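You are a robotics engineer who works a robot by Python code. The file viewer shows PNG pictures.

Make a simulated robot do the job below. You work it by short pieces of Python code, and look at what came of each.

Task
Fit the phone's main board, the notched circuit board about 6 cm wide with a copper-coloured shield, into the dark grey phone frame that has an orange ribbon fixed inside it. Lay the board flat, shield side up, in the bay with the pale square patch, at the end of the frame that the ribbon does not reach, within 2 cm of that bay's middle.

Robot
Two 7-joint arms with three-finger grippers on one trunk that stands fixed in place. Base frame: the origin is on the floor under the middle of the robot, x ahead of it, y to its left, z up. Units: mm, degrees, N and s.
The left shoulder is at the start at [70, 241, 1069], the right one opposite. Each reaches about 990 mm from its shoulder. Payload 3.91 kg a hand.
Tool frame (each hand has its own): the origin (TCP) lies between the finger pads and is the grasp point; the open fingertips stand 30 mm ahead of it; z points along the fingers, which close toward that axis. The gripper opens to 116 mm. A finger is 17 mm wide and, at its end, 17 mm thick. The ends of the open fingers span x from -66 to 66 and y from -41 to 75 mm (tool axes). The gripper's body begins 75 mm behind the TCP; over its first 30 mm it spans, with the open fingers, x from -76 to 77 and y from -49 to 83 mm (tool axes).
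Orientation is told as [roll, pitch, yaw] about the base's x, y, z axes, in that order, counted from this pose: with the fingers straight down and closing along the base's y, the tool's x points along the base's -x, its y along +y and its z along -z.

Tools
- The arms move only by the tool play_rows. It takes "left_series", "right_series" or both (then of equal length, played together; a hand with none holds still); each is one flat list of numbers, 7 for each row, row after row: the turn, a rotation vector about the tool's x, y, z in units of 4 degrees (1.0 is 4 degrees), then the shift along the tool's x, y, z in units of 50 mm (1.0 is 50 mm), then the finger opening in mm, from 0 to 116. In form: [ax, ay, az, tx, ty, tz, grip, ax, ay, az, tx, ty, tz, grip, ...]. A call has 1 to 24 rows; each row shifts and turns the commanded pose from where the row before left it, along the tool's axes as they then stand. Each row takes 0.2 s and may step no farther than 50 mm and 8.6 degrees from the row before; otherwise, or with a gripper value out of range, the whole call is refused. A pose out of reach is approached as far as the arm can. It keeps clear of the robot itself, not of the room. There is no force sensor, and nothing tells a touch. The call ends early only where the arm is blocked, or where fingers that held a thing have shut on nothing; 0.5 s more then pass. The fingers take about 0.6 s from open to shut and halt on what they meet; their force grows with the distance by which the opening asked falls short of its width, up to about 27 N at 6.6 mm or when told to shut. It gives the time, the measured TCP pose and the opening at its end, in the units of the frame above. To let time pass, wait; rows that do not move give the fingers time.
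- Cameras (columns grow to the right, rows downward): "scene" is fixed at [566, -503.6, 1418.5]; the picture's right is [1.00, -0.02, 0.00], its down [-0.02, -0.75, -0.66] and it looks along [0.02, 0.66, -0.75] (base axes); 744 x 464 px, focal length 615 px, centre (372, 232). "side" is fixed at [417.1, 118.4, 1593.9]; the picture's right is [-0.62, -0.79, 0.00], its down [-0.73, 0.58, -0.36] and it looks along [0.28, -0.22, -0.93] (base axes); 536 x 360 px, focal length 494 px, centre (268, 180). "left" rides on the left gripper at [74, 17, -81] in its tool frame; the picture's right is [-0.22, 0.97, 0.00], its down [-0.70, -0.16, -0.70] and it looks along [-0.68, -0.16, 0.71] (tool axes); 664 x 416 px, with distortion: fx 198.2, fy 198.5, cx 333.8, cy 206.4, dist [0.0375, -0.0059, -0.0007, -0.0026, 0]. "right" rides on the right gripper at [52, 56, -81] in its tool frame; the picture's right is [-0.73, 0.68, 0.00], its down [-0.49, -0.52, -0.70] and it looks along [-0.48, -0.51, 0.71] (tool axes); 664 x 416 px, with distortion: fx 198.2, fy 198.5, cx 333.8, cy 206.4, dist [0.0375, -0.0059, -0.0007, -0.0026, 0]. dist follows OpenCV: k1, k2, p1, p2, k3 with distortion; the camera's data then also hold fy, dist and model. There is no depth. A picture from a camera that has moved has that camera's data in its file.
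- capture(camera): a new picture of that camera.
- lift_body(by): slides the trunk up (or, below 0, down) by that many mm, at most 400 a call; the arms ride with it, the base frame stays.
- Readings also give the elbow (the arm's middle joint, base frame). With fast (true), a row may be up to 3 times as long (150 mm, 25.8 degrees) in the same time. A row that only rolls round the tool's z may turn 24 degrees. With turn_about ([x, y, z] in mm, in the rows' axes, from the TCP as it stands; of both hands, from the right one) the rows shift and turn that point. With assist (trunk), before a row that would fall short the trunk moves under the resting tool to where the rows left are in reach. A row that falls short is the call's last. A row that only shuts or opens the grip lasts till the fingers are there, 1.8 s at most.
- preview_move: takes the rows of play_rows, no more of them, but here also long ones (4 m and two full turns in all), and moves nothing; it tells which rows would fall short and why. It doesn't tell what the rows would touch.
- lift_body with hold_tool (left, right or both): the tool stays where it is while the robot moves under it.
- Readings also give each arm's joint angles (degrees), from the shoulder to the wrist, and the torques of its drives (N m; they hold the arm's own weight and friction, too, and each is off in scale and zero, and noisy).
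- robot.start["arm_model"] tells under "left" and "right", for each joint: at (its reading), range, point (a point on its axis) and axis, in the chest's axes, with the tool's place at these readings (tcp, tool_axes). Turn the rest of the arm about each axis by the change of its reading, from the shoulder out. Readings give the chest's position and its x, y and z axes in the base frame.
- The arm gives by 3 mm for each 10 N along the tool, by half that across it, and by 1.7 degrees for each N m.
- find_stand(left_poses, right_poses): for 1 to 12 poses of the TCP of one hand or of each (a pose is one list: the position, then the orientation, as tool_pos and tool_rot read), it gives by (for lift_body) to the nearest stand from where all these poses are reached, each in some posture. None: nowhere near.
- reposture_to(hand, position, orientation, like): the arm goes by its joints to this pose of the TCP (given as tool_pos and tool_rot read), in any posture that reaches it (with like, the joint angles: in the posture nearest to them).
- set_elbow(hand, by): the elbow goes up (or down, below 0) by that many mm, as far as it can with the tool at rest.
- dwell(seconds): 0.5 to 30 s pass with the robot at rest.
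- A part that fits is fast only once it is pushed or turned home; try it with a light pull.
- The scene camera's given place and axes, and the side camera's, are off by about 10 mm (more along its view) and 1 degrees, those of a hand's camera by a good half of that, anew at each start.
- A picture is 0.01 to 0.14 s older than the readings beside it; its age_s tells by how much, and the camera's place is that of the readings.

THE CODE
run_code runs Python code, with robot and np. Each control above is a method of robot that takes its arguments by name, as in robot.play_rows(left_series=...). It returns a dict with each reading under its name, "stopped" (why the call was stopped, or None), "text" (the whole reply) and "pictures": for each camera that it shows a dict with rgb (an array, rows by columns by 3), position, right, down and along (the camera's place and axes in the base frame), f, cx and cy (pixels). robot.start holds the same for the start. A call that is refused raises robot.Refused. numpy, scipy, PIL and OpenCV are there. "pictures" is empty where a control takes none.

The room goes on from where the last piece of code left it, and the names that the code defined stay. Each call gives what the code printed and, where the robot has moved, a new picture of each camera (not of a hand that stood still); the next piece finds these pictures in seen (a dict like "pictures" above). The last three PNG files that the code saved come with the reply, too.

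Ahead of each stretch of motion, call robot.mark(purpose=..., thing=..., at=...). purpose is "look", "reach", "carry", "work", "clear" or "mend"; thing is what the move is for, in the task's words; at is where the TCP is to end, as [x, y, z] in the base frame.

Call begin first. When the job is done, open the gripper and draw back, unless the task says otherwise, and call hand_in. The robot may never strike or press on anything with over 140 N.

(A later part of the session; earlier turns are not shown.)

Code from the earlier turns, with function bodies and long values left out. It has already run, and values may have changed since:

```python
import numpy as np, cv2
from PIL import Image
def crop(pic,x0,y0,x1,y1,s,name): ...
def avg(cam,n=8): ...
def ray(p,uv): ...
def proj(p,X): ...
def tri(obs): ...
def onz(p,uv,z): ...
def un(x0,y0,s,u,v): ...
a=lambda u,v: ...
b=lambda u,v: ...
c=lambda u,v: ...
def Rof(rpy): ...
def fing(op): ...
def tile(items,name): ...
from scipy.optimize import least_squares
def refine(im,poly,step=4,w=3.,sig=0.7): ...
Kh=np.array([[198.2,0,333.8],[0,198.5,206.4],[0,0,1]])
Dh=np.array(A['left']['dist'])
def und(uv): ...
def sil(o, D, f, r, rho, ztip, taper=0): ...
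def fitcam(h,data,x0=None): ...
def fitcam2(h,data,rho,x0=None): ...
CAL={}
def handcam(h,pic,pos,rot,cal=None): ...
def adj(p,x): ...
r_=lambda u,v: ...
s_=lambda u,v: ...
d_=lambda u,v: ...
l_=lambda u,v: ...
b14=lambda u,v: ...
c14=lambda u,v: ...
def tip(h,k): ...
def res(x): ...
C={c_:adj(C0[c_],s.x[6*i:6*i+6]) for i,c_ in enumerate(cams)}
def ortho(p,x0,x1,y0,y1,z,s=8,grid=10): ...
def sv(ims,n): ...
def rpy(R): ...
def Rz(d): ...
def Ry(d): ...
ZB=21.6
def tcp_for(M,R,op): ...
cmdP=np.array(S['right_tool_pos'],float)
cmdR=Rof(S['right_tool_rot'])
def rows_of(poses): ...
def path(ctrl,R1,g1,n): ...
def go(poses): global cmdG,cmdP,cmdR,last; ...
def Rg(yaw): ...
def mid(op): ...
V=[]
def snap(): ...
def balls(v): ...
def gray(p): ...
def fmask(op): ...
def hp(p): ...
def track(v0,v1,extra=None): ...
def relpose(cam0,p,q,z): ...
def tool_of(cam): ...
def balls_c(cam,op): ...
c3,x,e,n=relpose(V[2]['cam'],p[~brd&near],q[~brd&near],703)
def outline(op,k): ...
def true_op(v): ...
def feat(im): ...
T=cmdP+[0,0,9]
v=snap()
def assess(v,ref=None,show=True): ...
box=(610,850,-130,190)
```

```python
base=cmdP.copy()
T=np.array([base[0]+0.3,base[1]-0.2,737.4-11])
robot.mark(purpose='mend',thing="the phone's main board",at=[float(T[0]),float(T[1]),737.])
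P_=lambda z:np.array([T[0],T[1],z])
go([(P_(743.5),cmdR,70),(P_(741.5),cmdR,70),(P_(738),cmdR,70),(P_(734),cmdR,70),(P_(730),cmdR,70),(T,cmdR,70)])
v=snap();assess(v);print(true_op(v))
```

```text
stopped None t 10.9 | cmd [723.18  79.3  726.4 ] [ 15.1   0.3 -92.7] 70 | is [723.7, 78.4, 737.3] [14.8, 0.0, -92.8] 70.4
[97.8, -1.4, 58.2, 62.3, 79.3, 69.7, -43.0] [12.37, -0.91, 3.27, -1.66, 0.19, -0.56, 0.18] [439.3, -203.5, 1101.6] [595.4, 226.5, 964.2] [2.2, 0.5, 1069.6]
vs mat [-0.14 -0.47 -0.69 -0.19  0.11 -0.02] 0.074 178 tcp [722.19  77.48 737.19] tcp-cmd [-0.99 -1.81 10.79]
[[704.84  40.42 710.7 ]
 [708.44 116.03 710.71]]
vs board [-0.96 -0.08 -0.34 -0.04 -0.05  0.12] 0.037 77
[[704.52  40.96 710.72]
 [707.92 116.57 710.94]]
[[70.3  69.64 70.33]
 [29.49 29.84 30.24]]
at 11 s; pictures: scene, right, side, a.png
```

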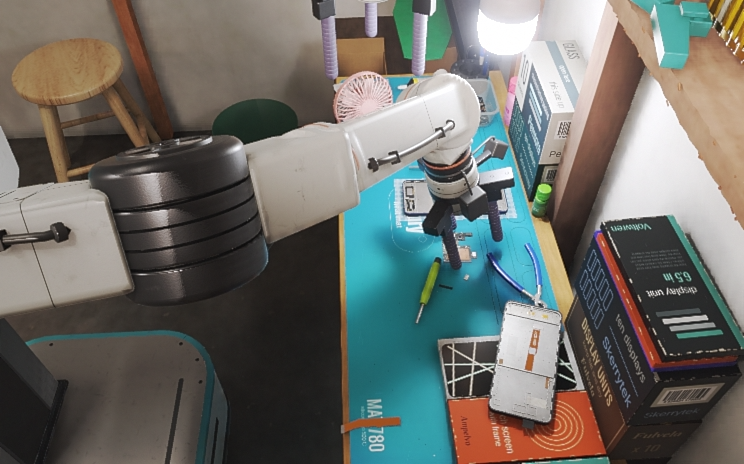

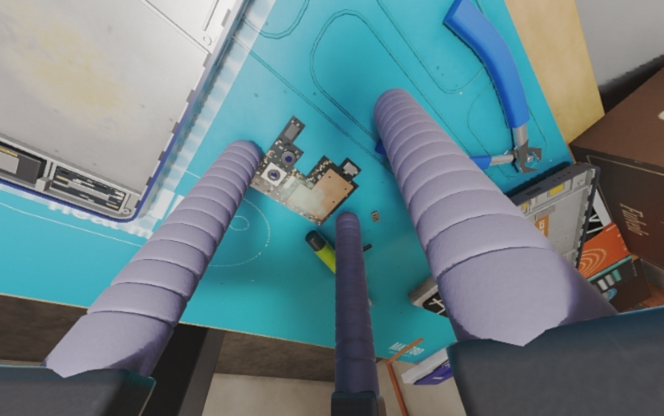

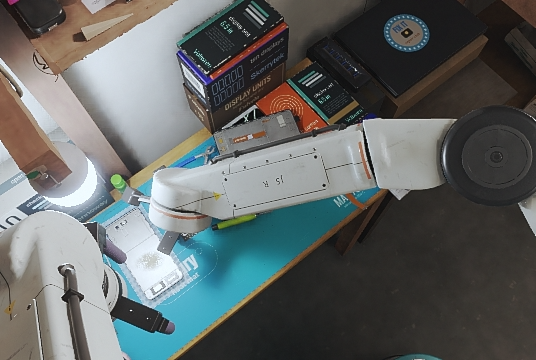

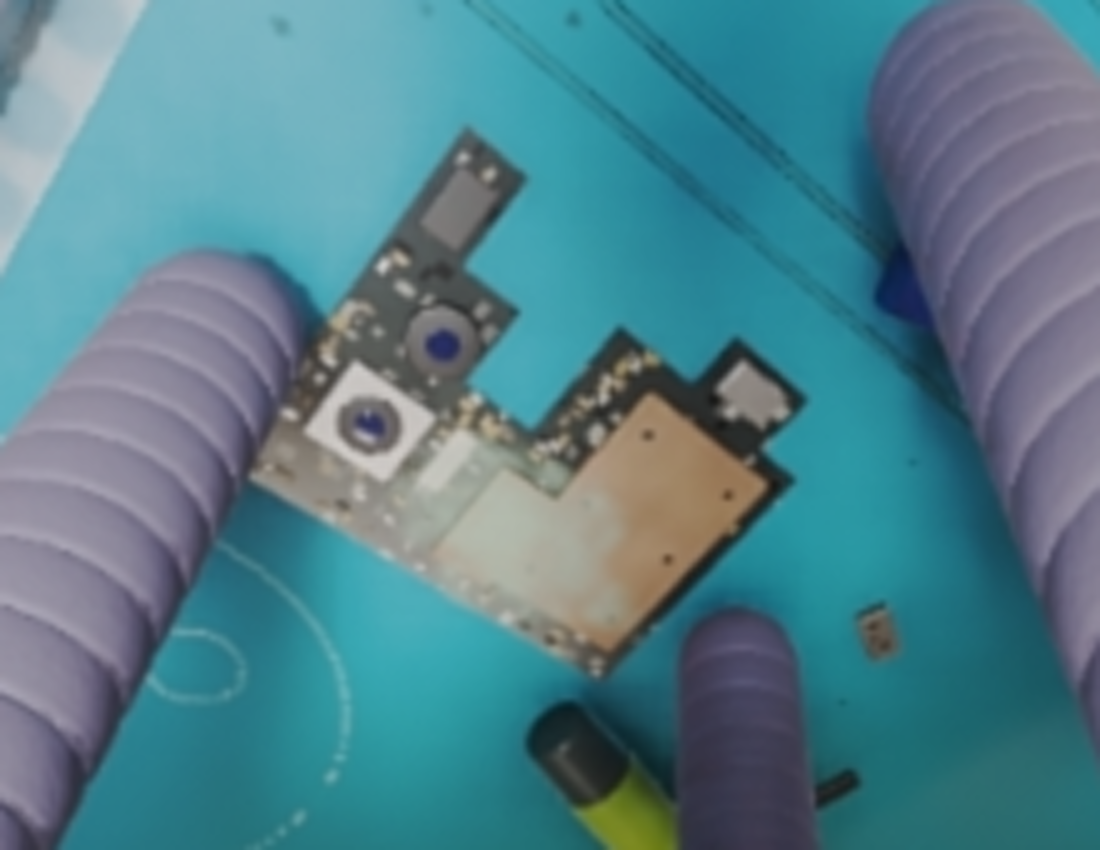

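```python
go([(cmdP+[0,0,-1],cmdR,66),(cmdP+[0,0,-2],cmdR,61),(cmdP+[0,0,-2],cmdR,61)])
v=snap();assess(v);print(true_op(v))
```

```text
stopped None t 11.7 | cmd [723.18  79.3  724.4 ] [ 15.1   0.3 -92.7] 61 | is [723.2, 78.6, 736.9] [14.7, 0.1, -92.8] 63.4
[97.7, -1.5, 58.2, 62.0, 79.4, 69.9, -43.3] [11.58, -0.67, 2.38, -2.23, -0.1, -1.25, 0.19] [435.9, -207.5, 1102.3] [595.4, 226.5, 964.2] [2.0, 0.7, 1068.3]
vs mat [-0.48 -0.17 -1.27 -0.25  0.24 -0.  ] 0.086 172 tcp [721.68  77.69 736.72] tcp-cmd [-1.5  -1.61 12.32]
[[706.12  43.54 710.75]
 [709.4  113.09 710.68]]
vs board [-1.44  0.84 -0.92 -0.07  0.14  0.11] 0.056 72
[[705.5   44.79 710.79]
 [708.64 114.35 710.94]]
[[63.53 62.8  63.62]
 [29.46 29.93 30.17]]
at 12 s; pictures: scene, right, side, a.png
```

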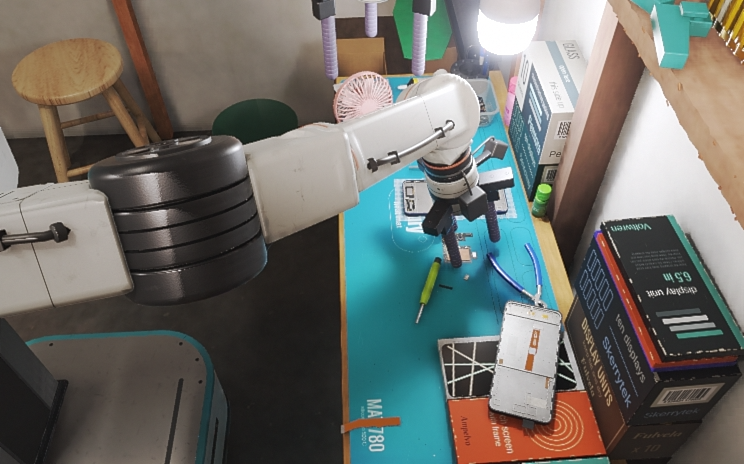

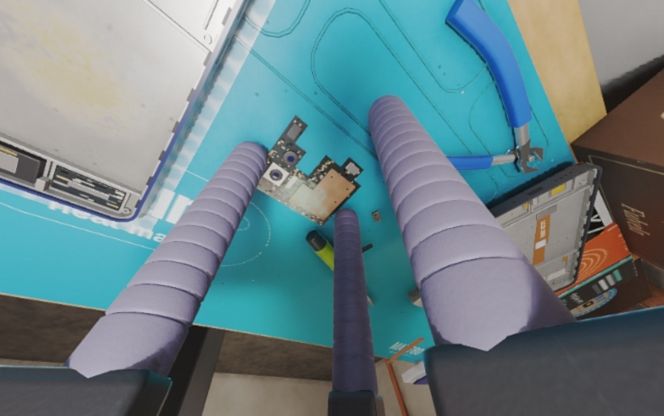

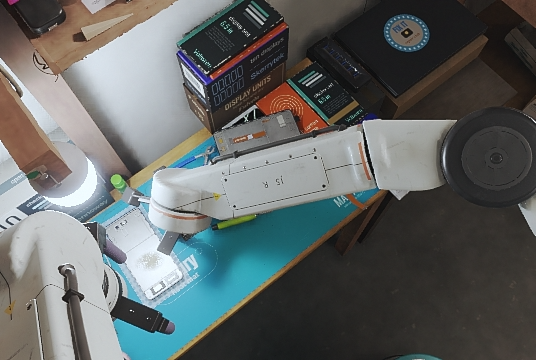

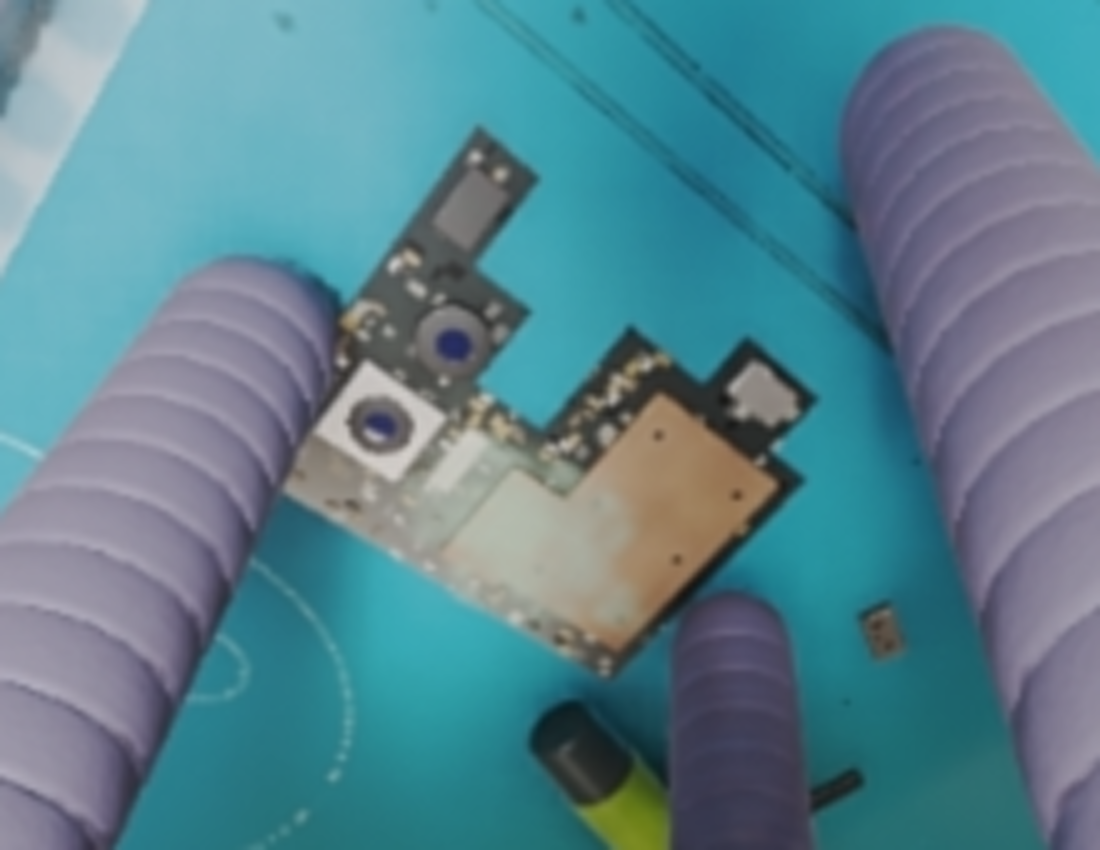

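```python
T=np.array([cmdP[0],cmdP[1],742.])
robot.mark(purpose='carry',thing="the phone's main board",at=T.tolist())
go(path([T],cmdR,61,4))
v=snap();assess(v);print(true_op(v))
```

```text
stopped None t 12.9 | cmd [723.18  79.3  742.  ] [ 15.1   0.3 -92.7] 61.0 | is [722.7, 79.9, 743.6] [15.0, -0.1, -92.7] 61.4
[98.7, -1.0, 58.3, 63.6, 79.0, 69.8, -42.2] [21.32, 1.74, 7.37, -3.9, -0.29, -0.33, 0.16] [439.2, -205.6, 1109.4] [597.3, 227.4, 963.8] [5.5, -0.1, 1068.4]
vs mat [-0.75  0.85  4.54 -0.34 -0.11  0.02] 0.105 151 tcp [721.92  78.55 742.4 ] tcp-cmd [-1.25 -0.75  0.4 ]
[[707.07  45.2  716.52]
 [710.24 113.02 716.35]]
vs board [-2.06  1.61  5.   -0.09 -0.36  0.14] 0.058 64
[[706.37  46.33 716.47]
 [709.4  114.16 716.62]]
[[61.27 60.43 61.28]
 [29.34 29.47 30.18]]
at 13 s; pictures: scene, right, side, a.png
```

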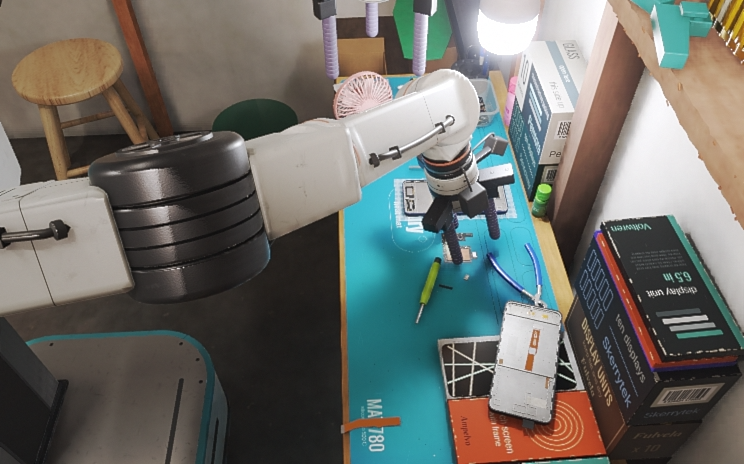

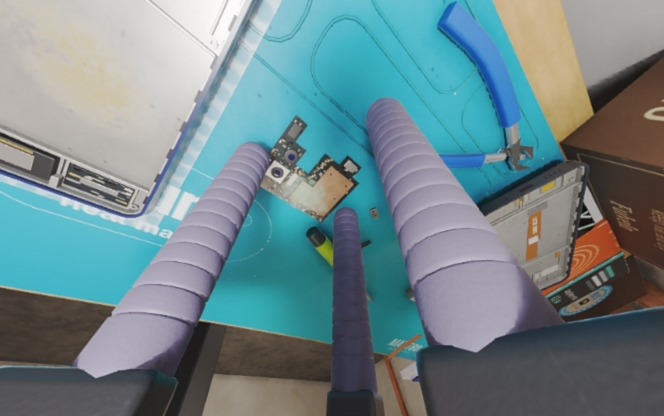

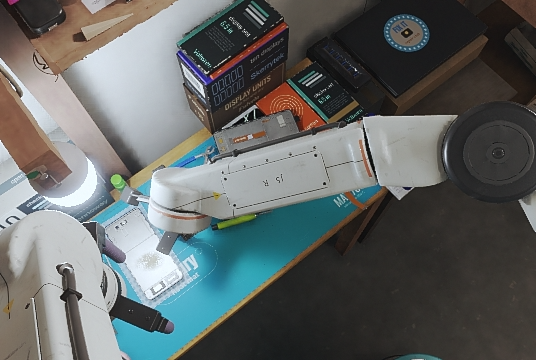

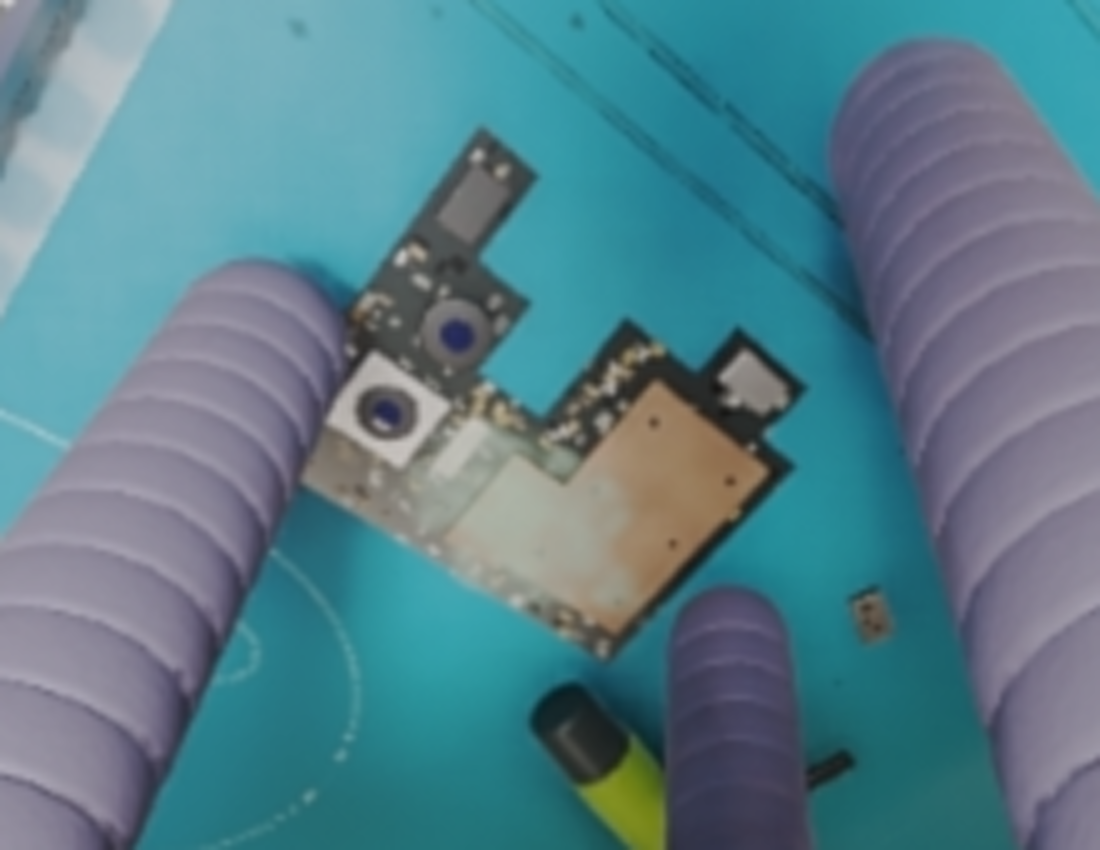

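```python
box=(505,565,20,140)
sv([ortho(q,*box,702.5,6,10) for q in (C['scene'],C['side'],V[0]['cam'],V[2]['cam'])],'a.png')
box=(505,565,-260,-140)
sv([ortho(q,*box,702.5,6,10) for q in (C['scene'],C['side'],C['right'])]+[ortho(C['left'],505,565,130,250,702.5,6,10)],'b.png')
box=(500,760,-120,260)
sv([ortho(q,*box,702.5,2.5,20) for q in (C['scene'],C['side'])],'c.png')
```

```text
at 13 s; pictures: a.png, b.png, c.png
```

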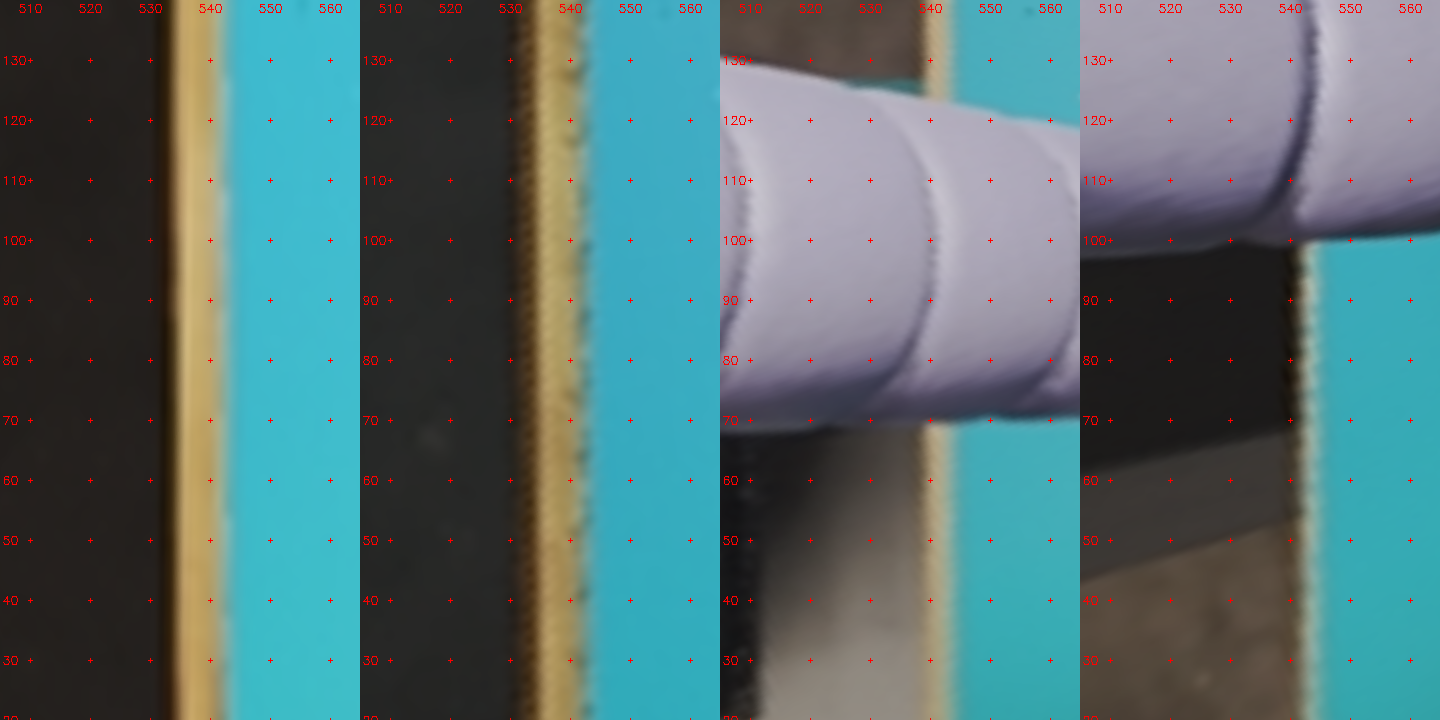

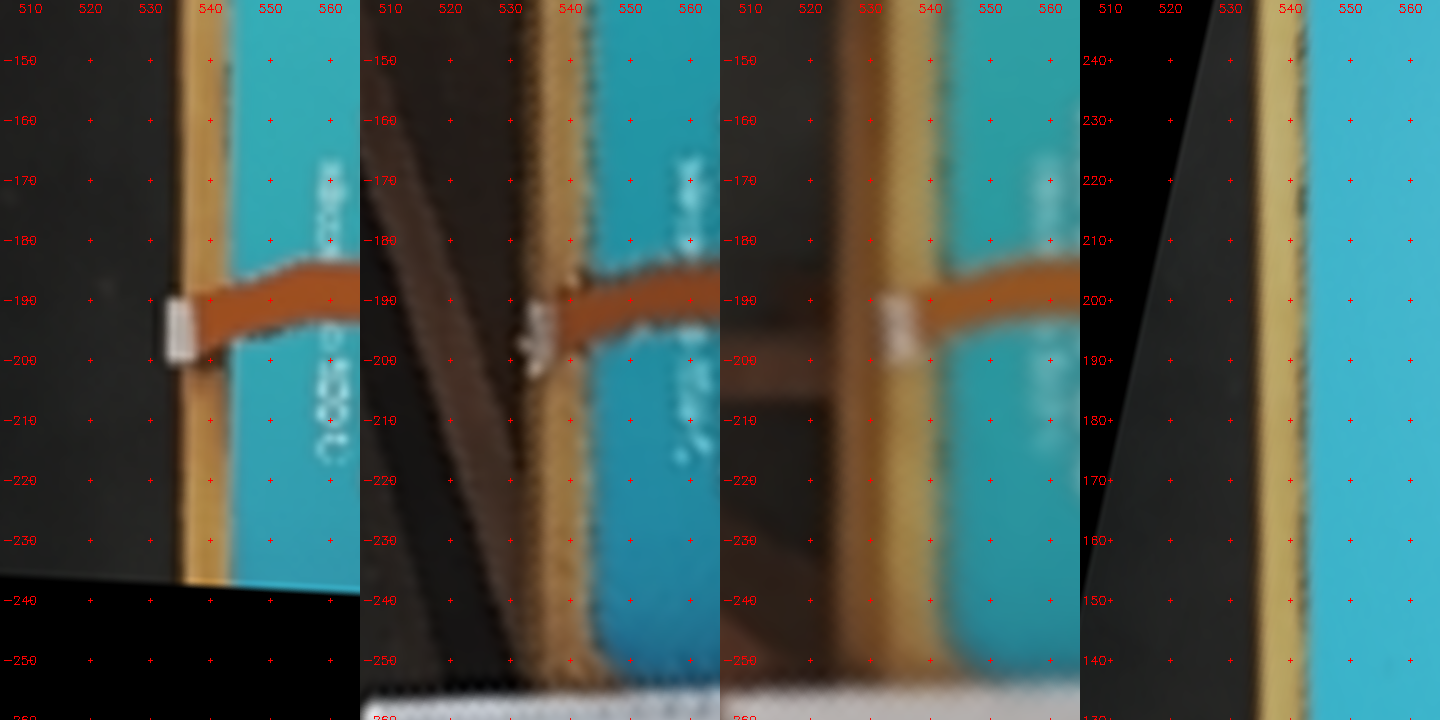

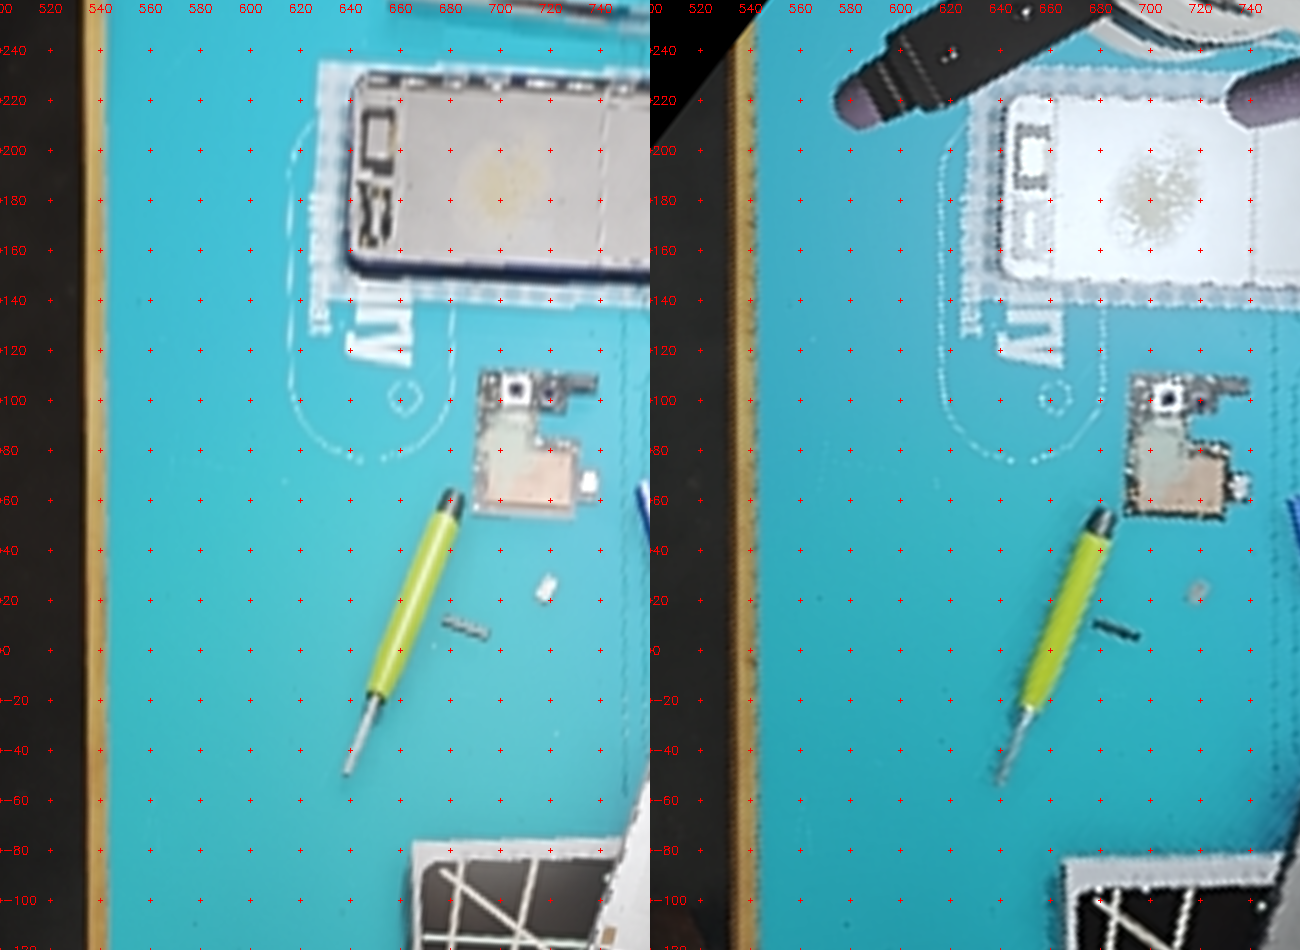

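```python
L=avg('left',3);crop(L,0,0,664,416,1.5,'a.png')
im=cv2.resize(v['side']['rgb'][130:300,20:280],None,fx=5,fy=5,interpolation=cv2.INTER_CUBIC)
Wc=v['pos']-225*Rof(v['rot'])[:,2];print(Wc)
for r_mm in (50,70,90):
    uv=proj(C['side'],[Wc+[r_mm*np.cos(t),r_mm*np.sin(t),0] for t in np.linspace(0,6.283,60)])
    cv2.polylines(im,[((uv-[20,130])*5+2).astype(np.int32)],True,(255,0,0),1)
uv=proj(C['side'],[Wc,Wc+[0,100,0]]);cv2.polylines(im,[((uv-[20,130])*5+2).astype(np.int32)],False,(0,0,255),1)
Image.fromarray(im).save('b.png')
sv([ortho(v['camv'],665,775,35,145,703.5,9)],'c.png')
poly=np.array([(0,0),(40.5,0),(40.5,6.7),(49.7,6.7),(49.7,19.2),(41.7,19.2),(41.7,31.3),(24.7,31.3),(24.7,42),(36,42),(36,49.7),(48,49.7),(48,57.8),(0,57.8)],np.float32)
m=cv2.moments(poly);print('centroid',m['m10']/m['m00'],m['m01']/m['m00'])
```

```text
[664.55  83.02 960.93]
centroid 21.06930569348215 27.922477497347177
at 13 s; pictures: a.png, b.png, c.png
```

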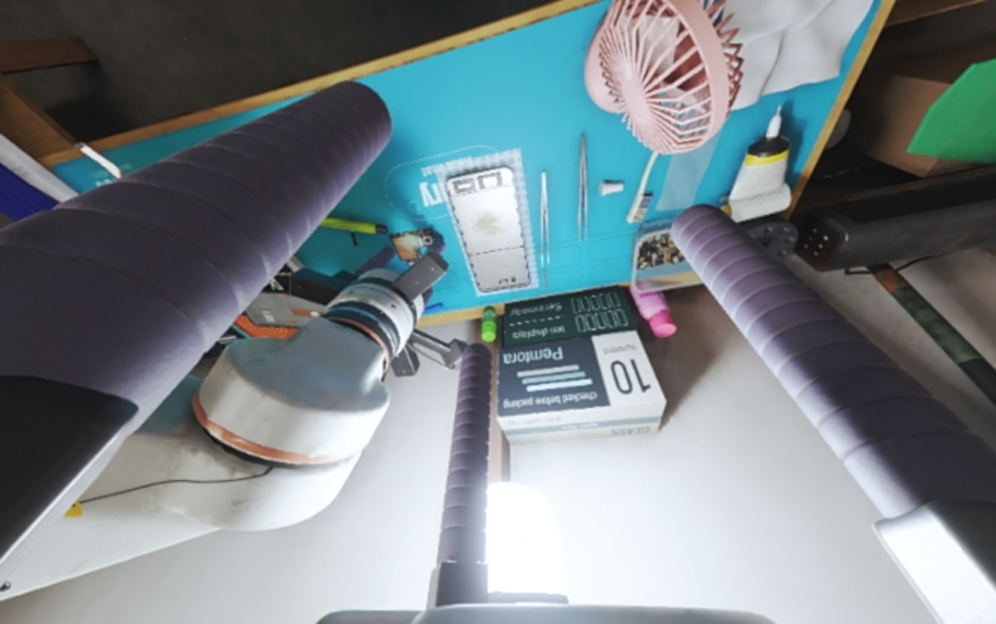

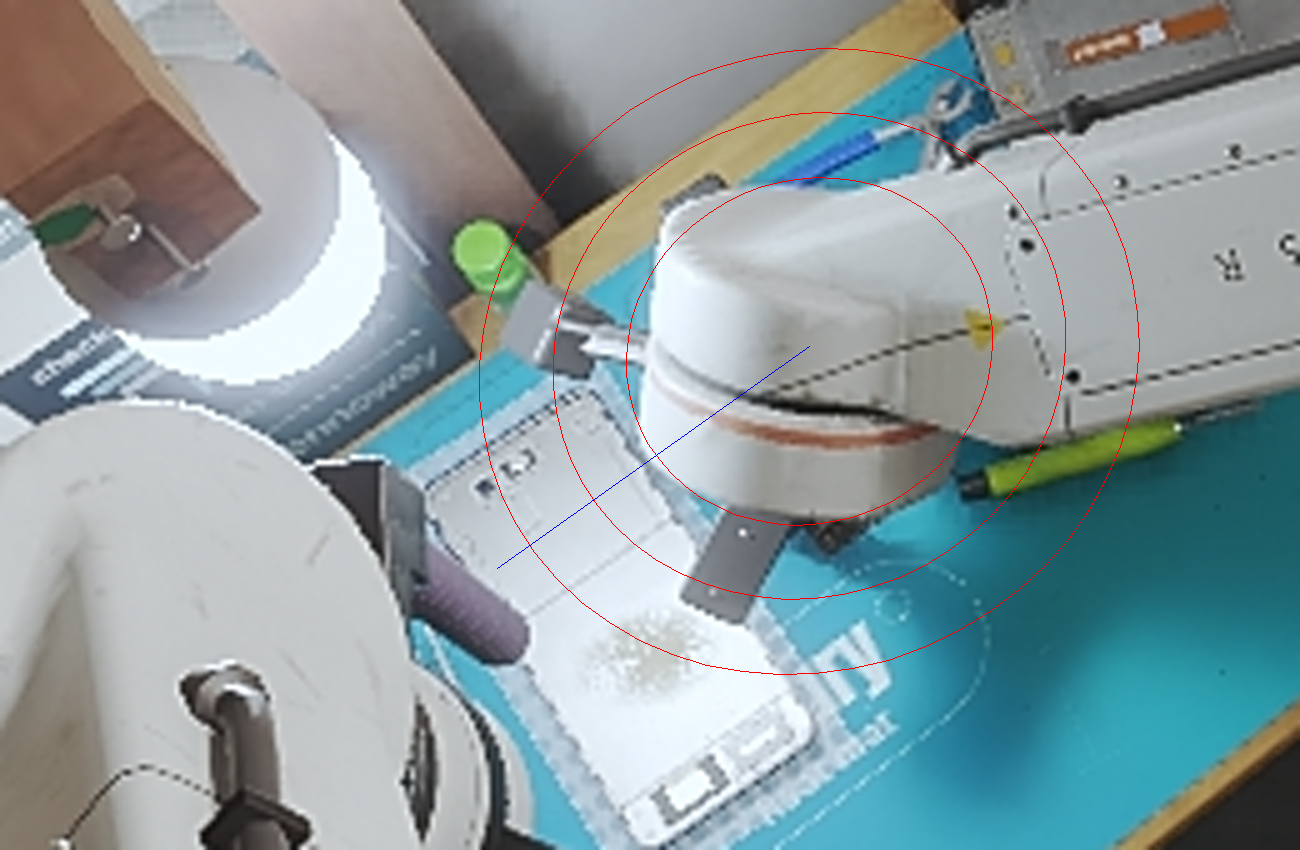

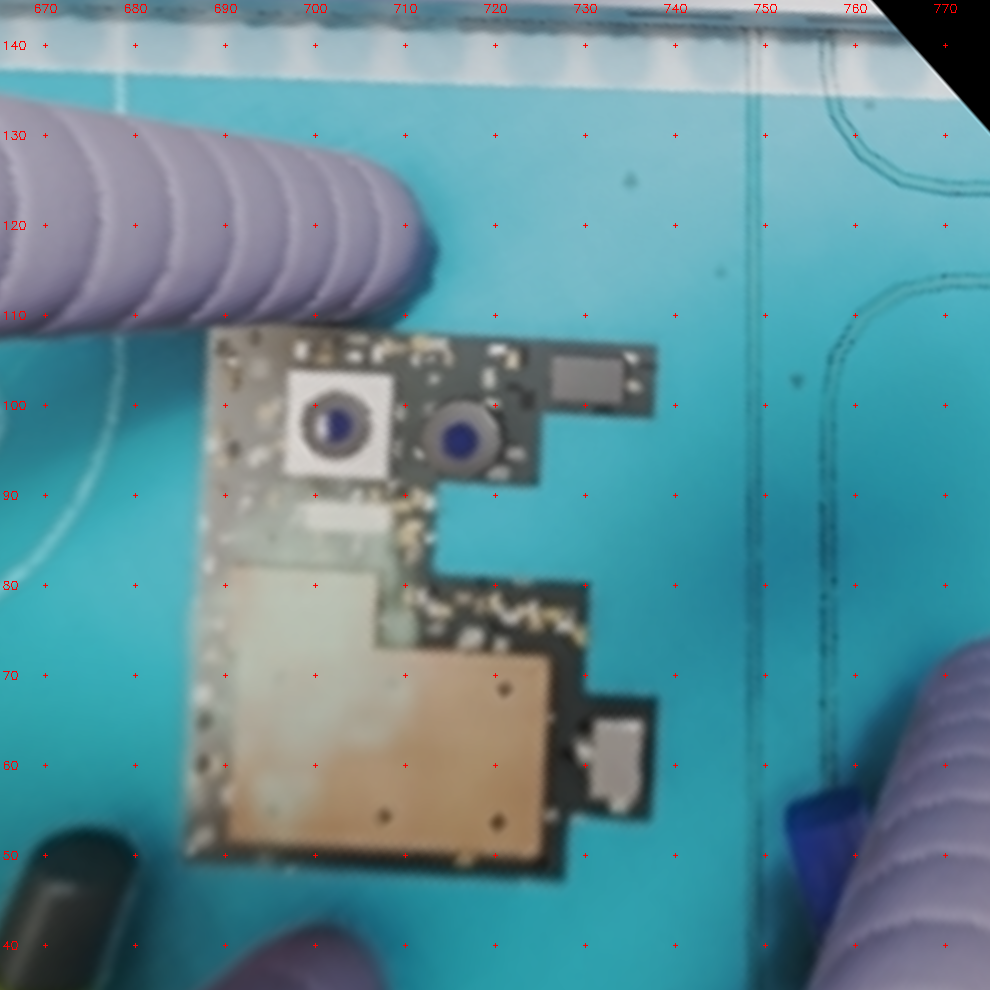

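```python
for q in V[3:]: q['camv']['rgb']=q['right']['rgb']
Ta,Ra=tool_of(v['camv']);off=Ta-cmdP;dR=cmdR.T@Ra
def pose(M,op,R=None):
    R=cmdR if R is None else R
    return (tcp_for(M,R@dR,op+.3)-off,R,op)
seq=[pose([708.8,78.4,715.5],67),pose([709,78.4,712.5],67),pose([709,78.4,710.6],67),pose([709.1,82,710.6],67),pose([709.4,87,710.6],67),pose([709.6,91.5,710.6],67),pose([709.7,93.7,710.6],67),
     pose([709.7,93.2,715],67),pose([713,93.2,721],67),pose([724,94,723],60),pose([737,95,723],45),pose([747,95.5,721],31),pose([750,95.7,718],31)]
robot.mark(purpose='mend',thing="the phone's main board",at=seq[-1][0].tolist())
go(seq);v=snap()
sv([ortho(v['cam'],665,785,35,145,703,9)],'a.png');print(balls(v))
```

```text
stopped None t 15.7 | cmd [757.27  96.22 741.6 ] [ 15.1   0.3 -92.7] 31 | is [755.7, 95.4, 743.5] [15.0, -0.1, -92.6] 30.4
[94.9, -6.8, 59.1, 49.5, 81.3, 72.2, -51.0] [21.98, 1.22, 6.33, -4.15, -0.28, -0.37, 0.16] [435.4, -167.8, 1082.2] [597.5, 227.6, 963.3] [5.8, 0.1, 1068.5]
[[784.15  94.08 728.77]
 [748.92  75.12 719.6 ]
 [750.78 116.13 719.53]]
at 16 s; pictures: scene, right, side, a.png
```

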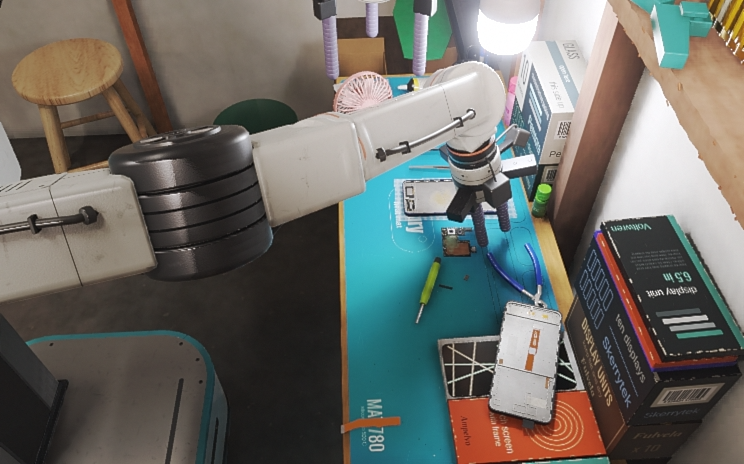

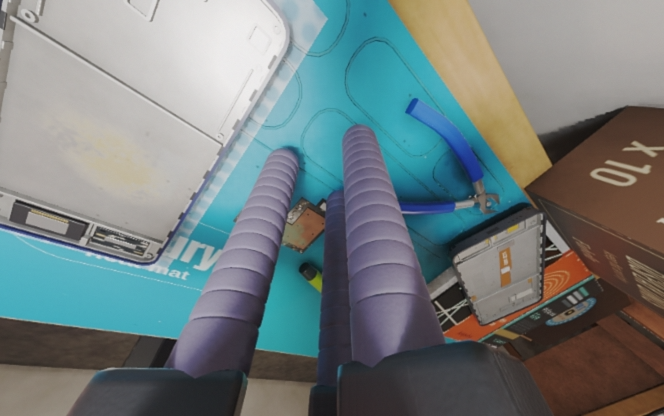

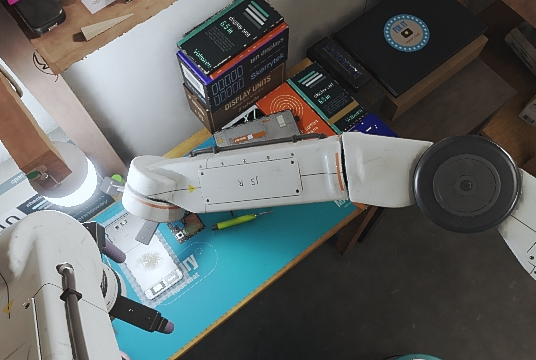

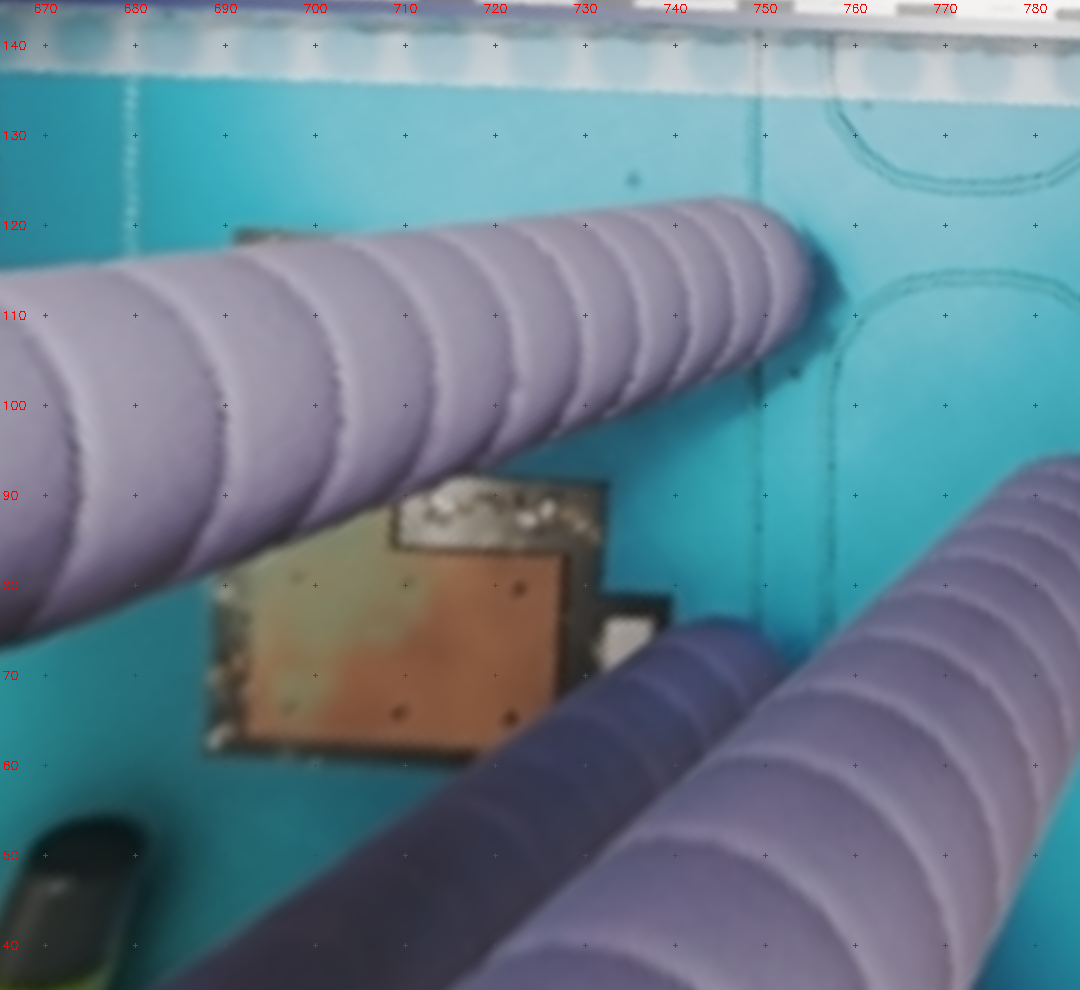

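```python
Rbase=cmdR.copy()   # actual yaw -2.7
def RY(y): return Rz(y+2.7)@Rbase
seq=[pose([749.5,94,714],31,RY(-2)),pose([748,93,710.4],31,RY(-1)),pose([744,92.8,710.4],31,RY(-.5))]
xs=[737,727,715,702,688,674,660,646,633,622,614,610]
for i,x in enumerate(xs): seq.append(pose([x,92.8+min(i,5)*.25,710.4],31,RY(min(2.4,-.2+.5*i))))
robot.mark(purpose='mend',thing="the phone's main board",at=seq[-1][0].tolist())
go(seq);v=snap()
sv([ortho(q,520,640,35,145,703,6) for q in (v['cam'],dict(C['scene'],rgb=v['scene']['rgb']))],'a.png');print(balls(v))
```

```text
stopped None t 19.1 | cmd [617.27  95.11 734.  ] [ 15.1   0.3 -87.6] 31 | is [616.3, 94.6, 733.8] [15.2, 0.0, -87.6] 30.4
[104.1, 2.6, 57.1, 86.5, 72.7, 66.1, -26.2] [16.97, 0.56, 8.09, -1.7, 0.15, -0.2, 0.21] [432.5, -230.0, 1139.0] [597.2, 227.3, 963.4] [5.2, -0.4, 1068.4]
[[644.81  95.79 719.17]
 [611.39  73.85 709.85]
 [609.67 114.87 709.85]]
at 19 s; pictures: scene, right, side, a.png
```

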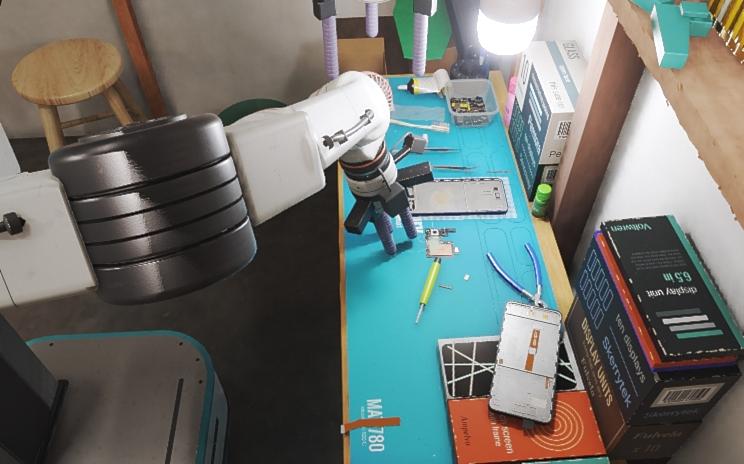

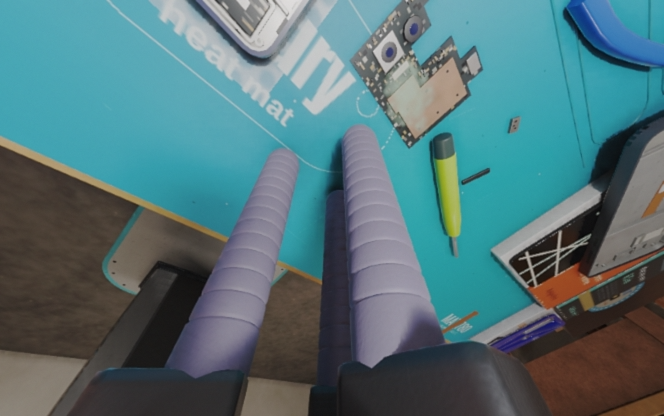

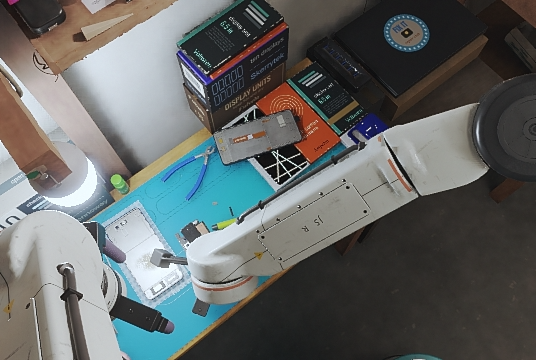

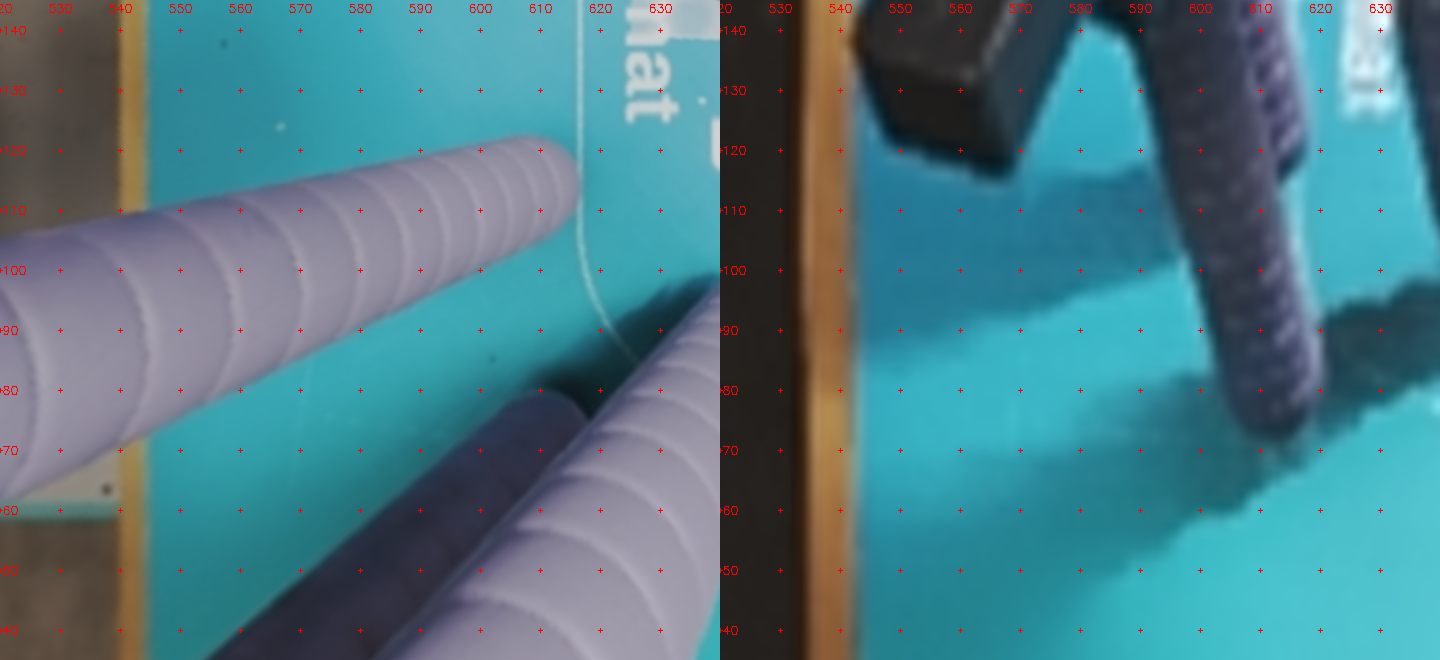

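```python
sv([ortho(q,640,750,35,145,703,6.5) for q in (v['cam'],dict(C['scene'],rgb=v['scene']['rgb']))],'a.png')
crop(v['right'],340,0,500,160,6,'b.png')
```

```text
at 19 s; pictures: a.png, b.png
```

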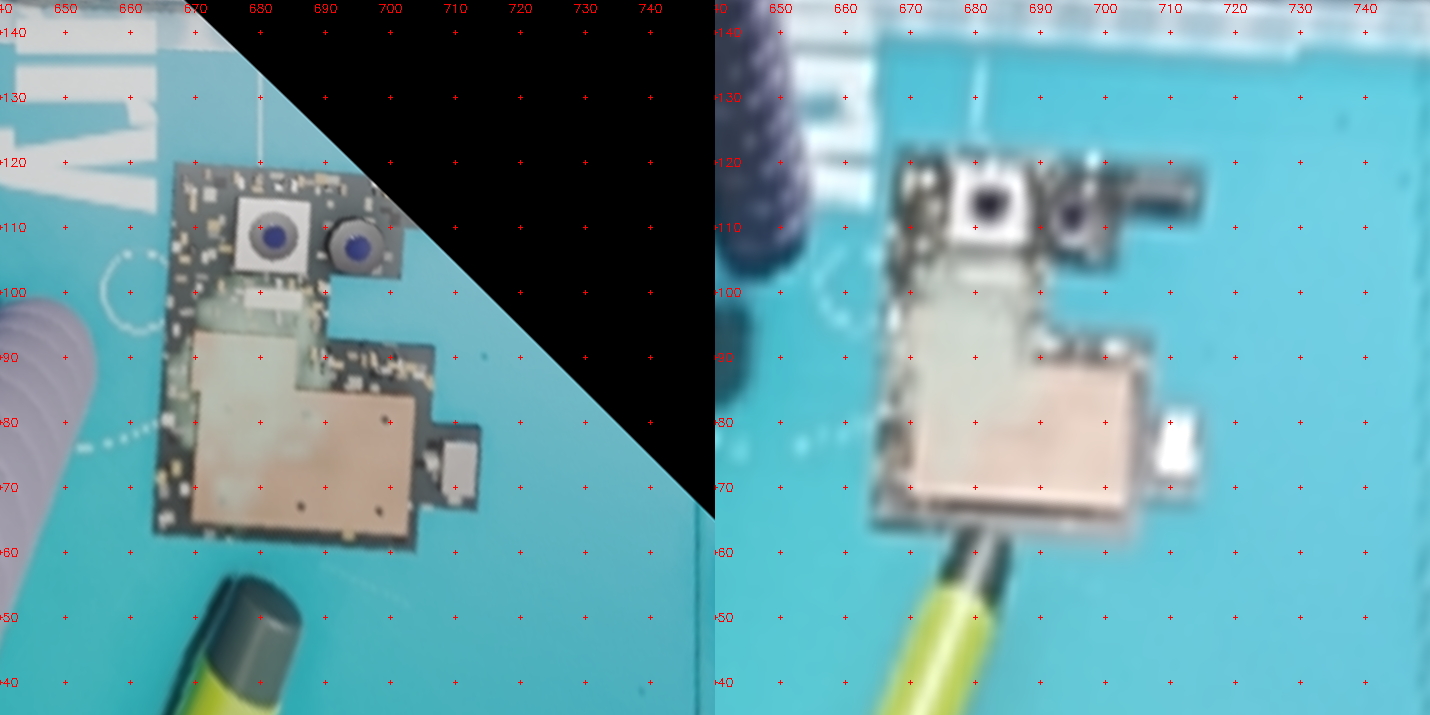

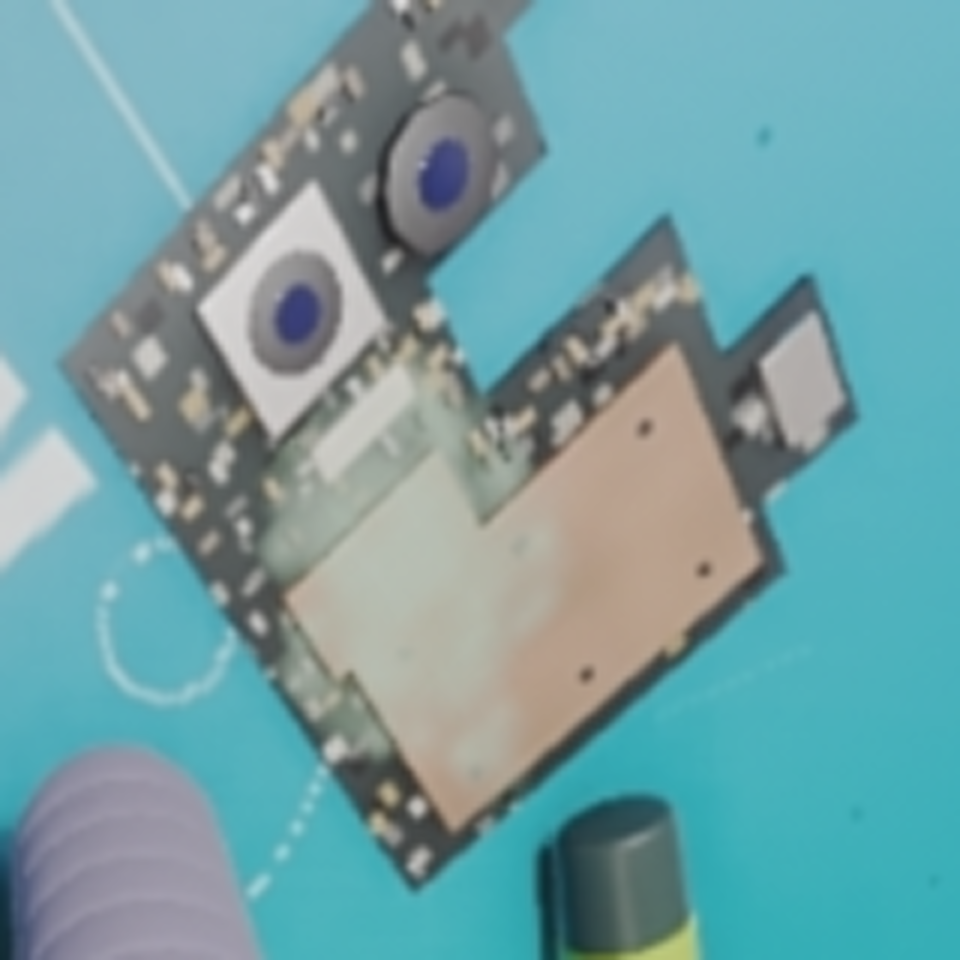

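```python
Rn=RY(0)
seq=[pose([610,94,717],31,RY(2.4)),pose([618,94,728],31,RY(2.2)),pose([645,94,733],31,RY(1.5)),pose([680,93.5,733],31,RY(.7)),pose([710,93.3,729],31,Rn),pose([723,93.3,722],31,Rn),pose([724.5,93.3,714],31,Rn),pose([724,93.3,708],31,Rn),pose([722,93.3,706.5],31,Rn)]
for i in range(1,11): seq.append(pose([722-4.5*i,93.3,706.5],31,RY(min(2.4,.3*i))))
robot.mark(purpose='mend',thing="the phone's main board",at=seq[-1][0].tolist())
go(seq);v=snap()
sv([ortho(q,600,720,35,145,703,6) for q in (v['cam'],dict(C['scene'],rgb=v['scene']['rgb']))],'a.png');print(balls(v))
```

```text
stopped None t 23.5 | cmd [684.27  94.36 730.1 ] [ 15.1   0.3 -87.6] 31 | is [687.7, 94.5, 737.3] [15.8, 0.0, -88.1] 29.6
[100.2, 0.0, 58.0, 71.7, 76.6, 67.1, -38.4] [13.88, -0.43, 4.8, 0.33, 0.88, 1.53, 0.21] [435.0, -214.1, 1118.2] [597.1, 227.2, 963.5] [4.0, 0.6, 1068.3]
[[715.99  95.44 722.86]
 [683.04  74.16 713.34]
 [681.71 114.49 713.34]]
at 23 s; pictures: scene, right, side, a.png
```

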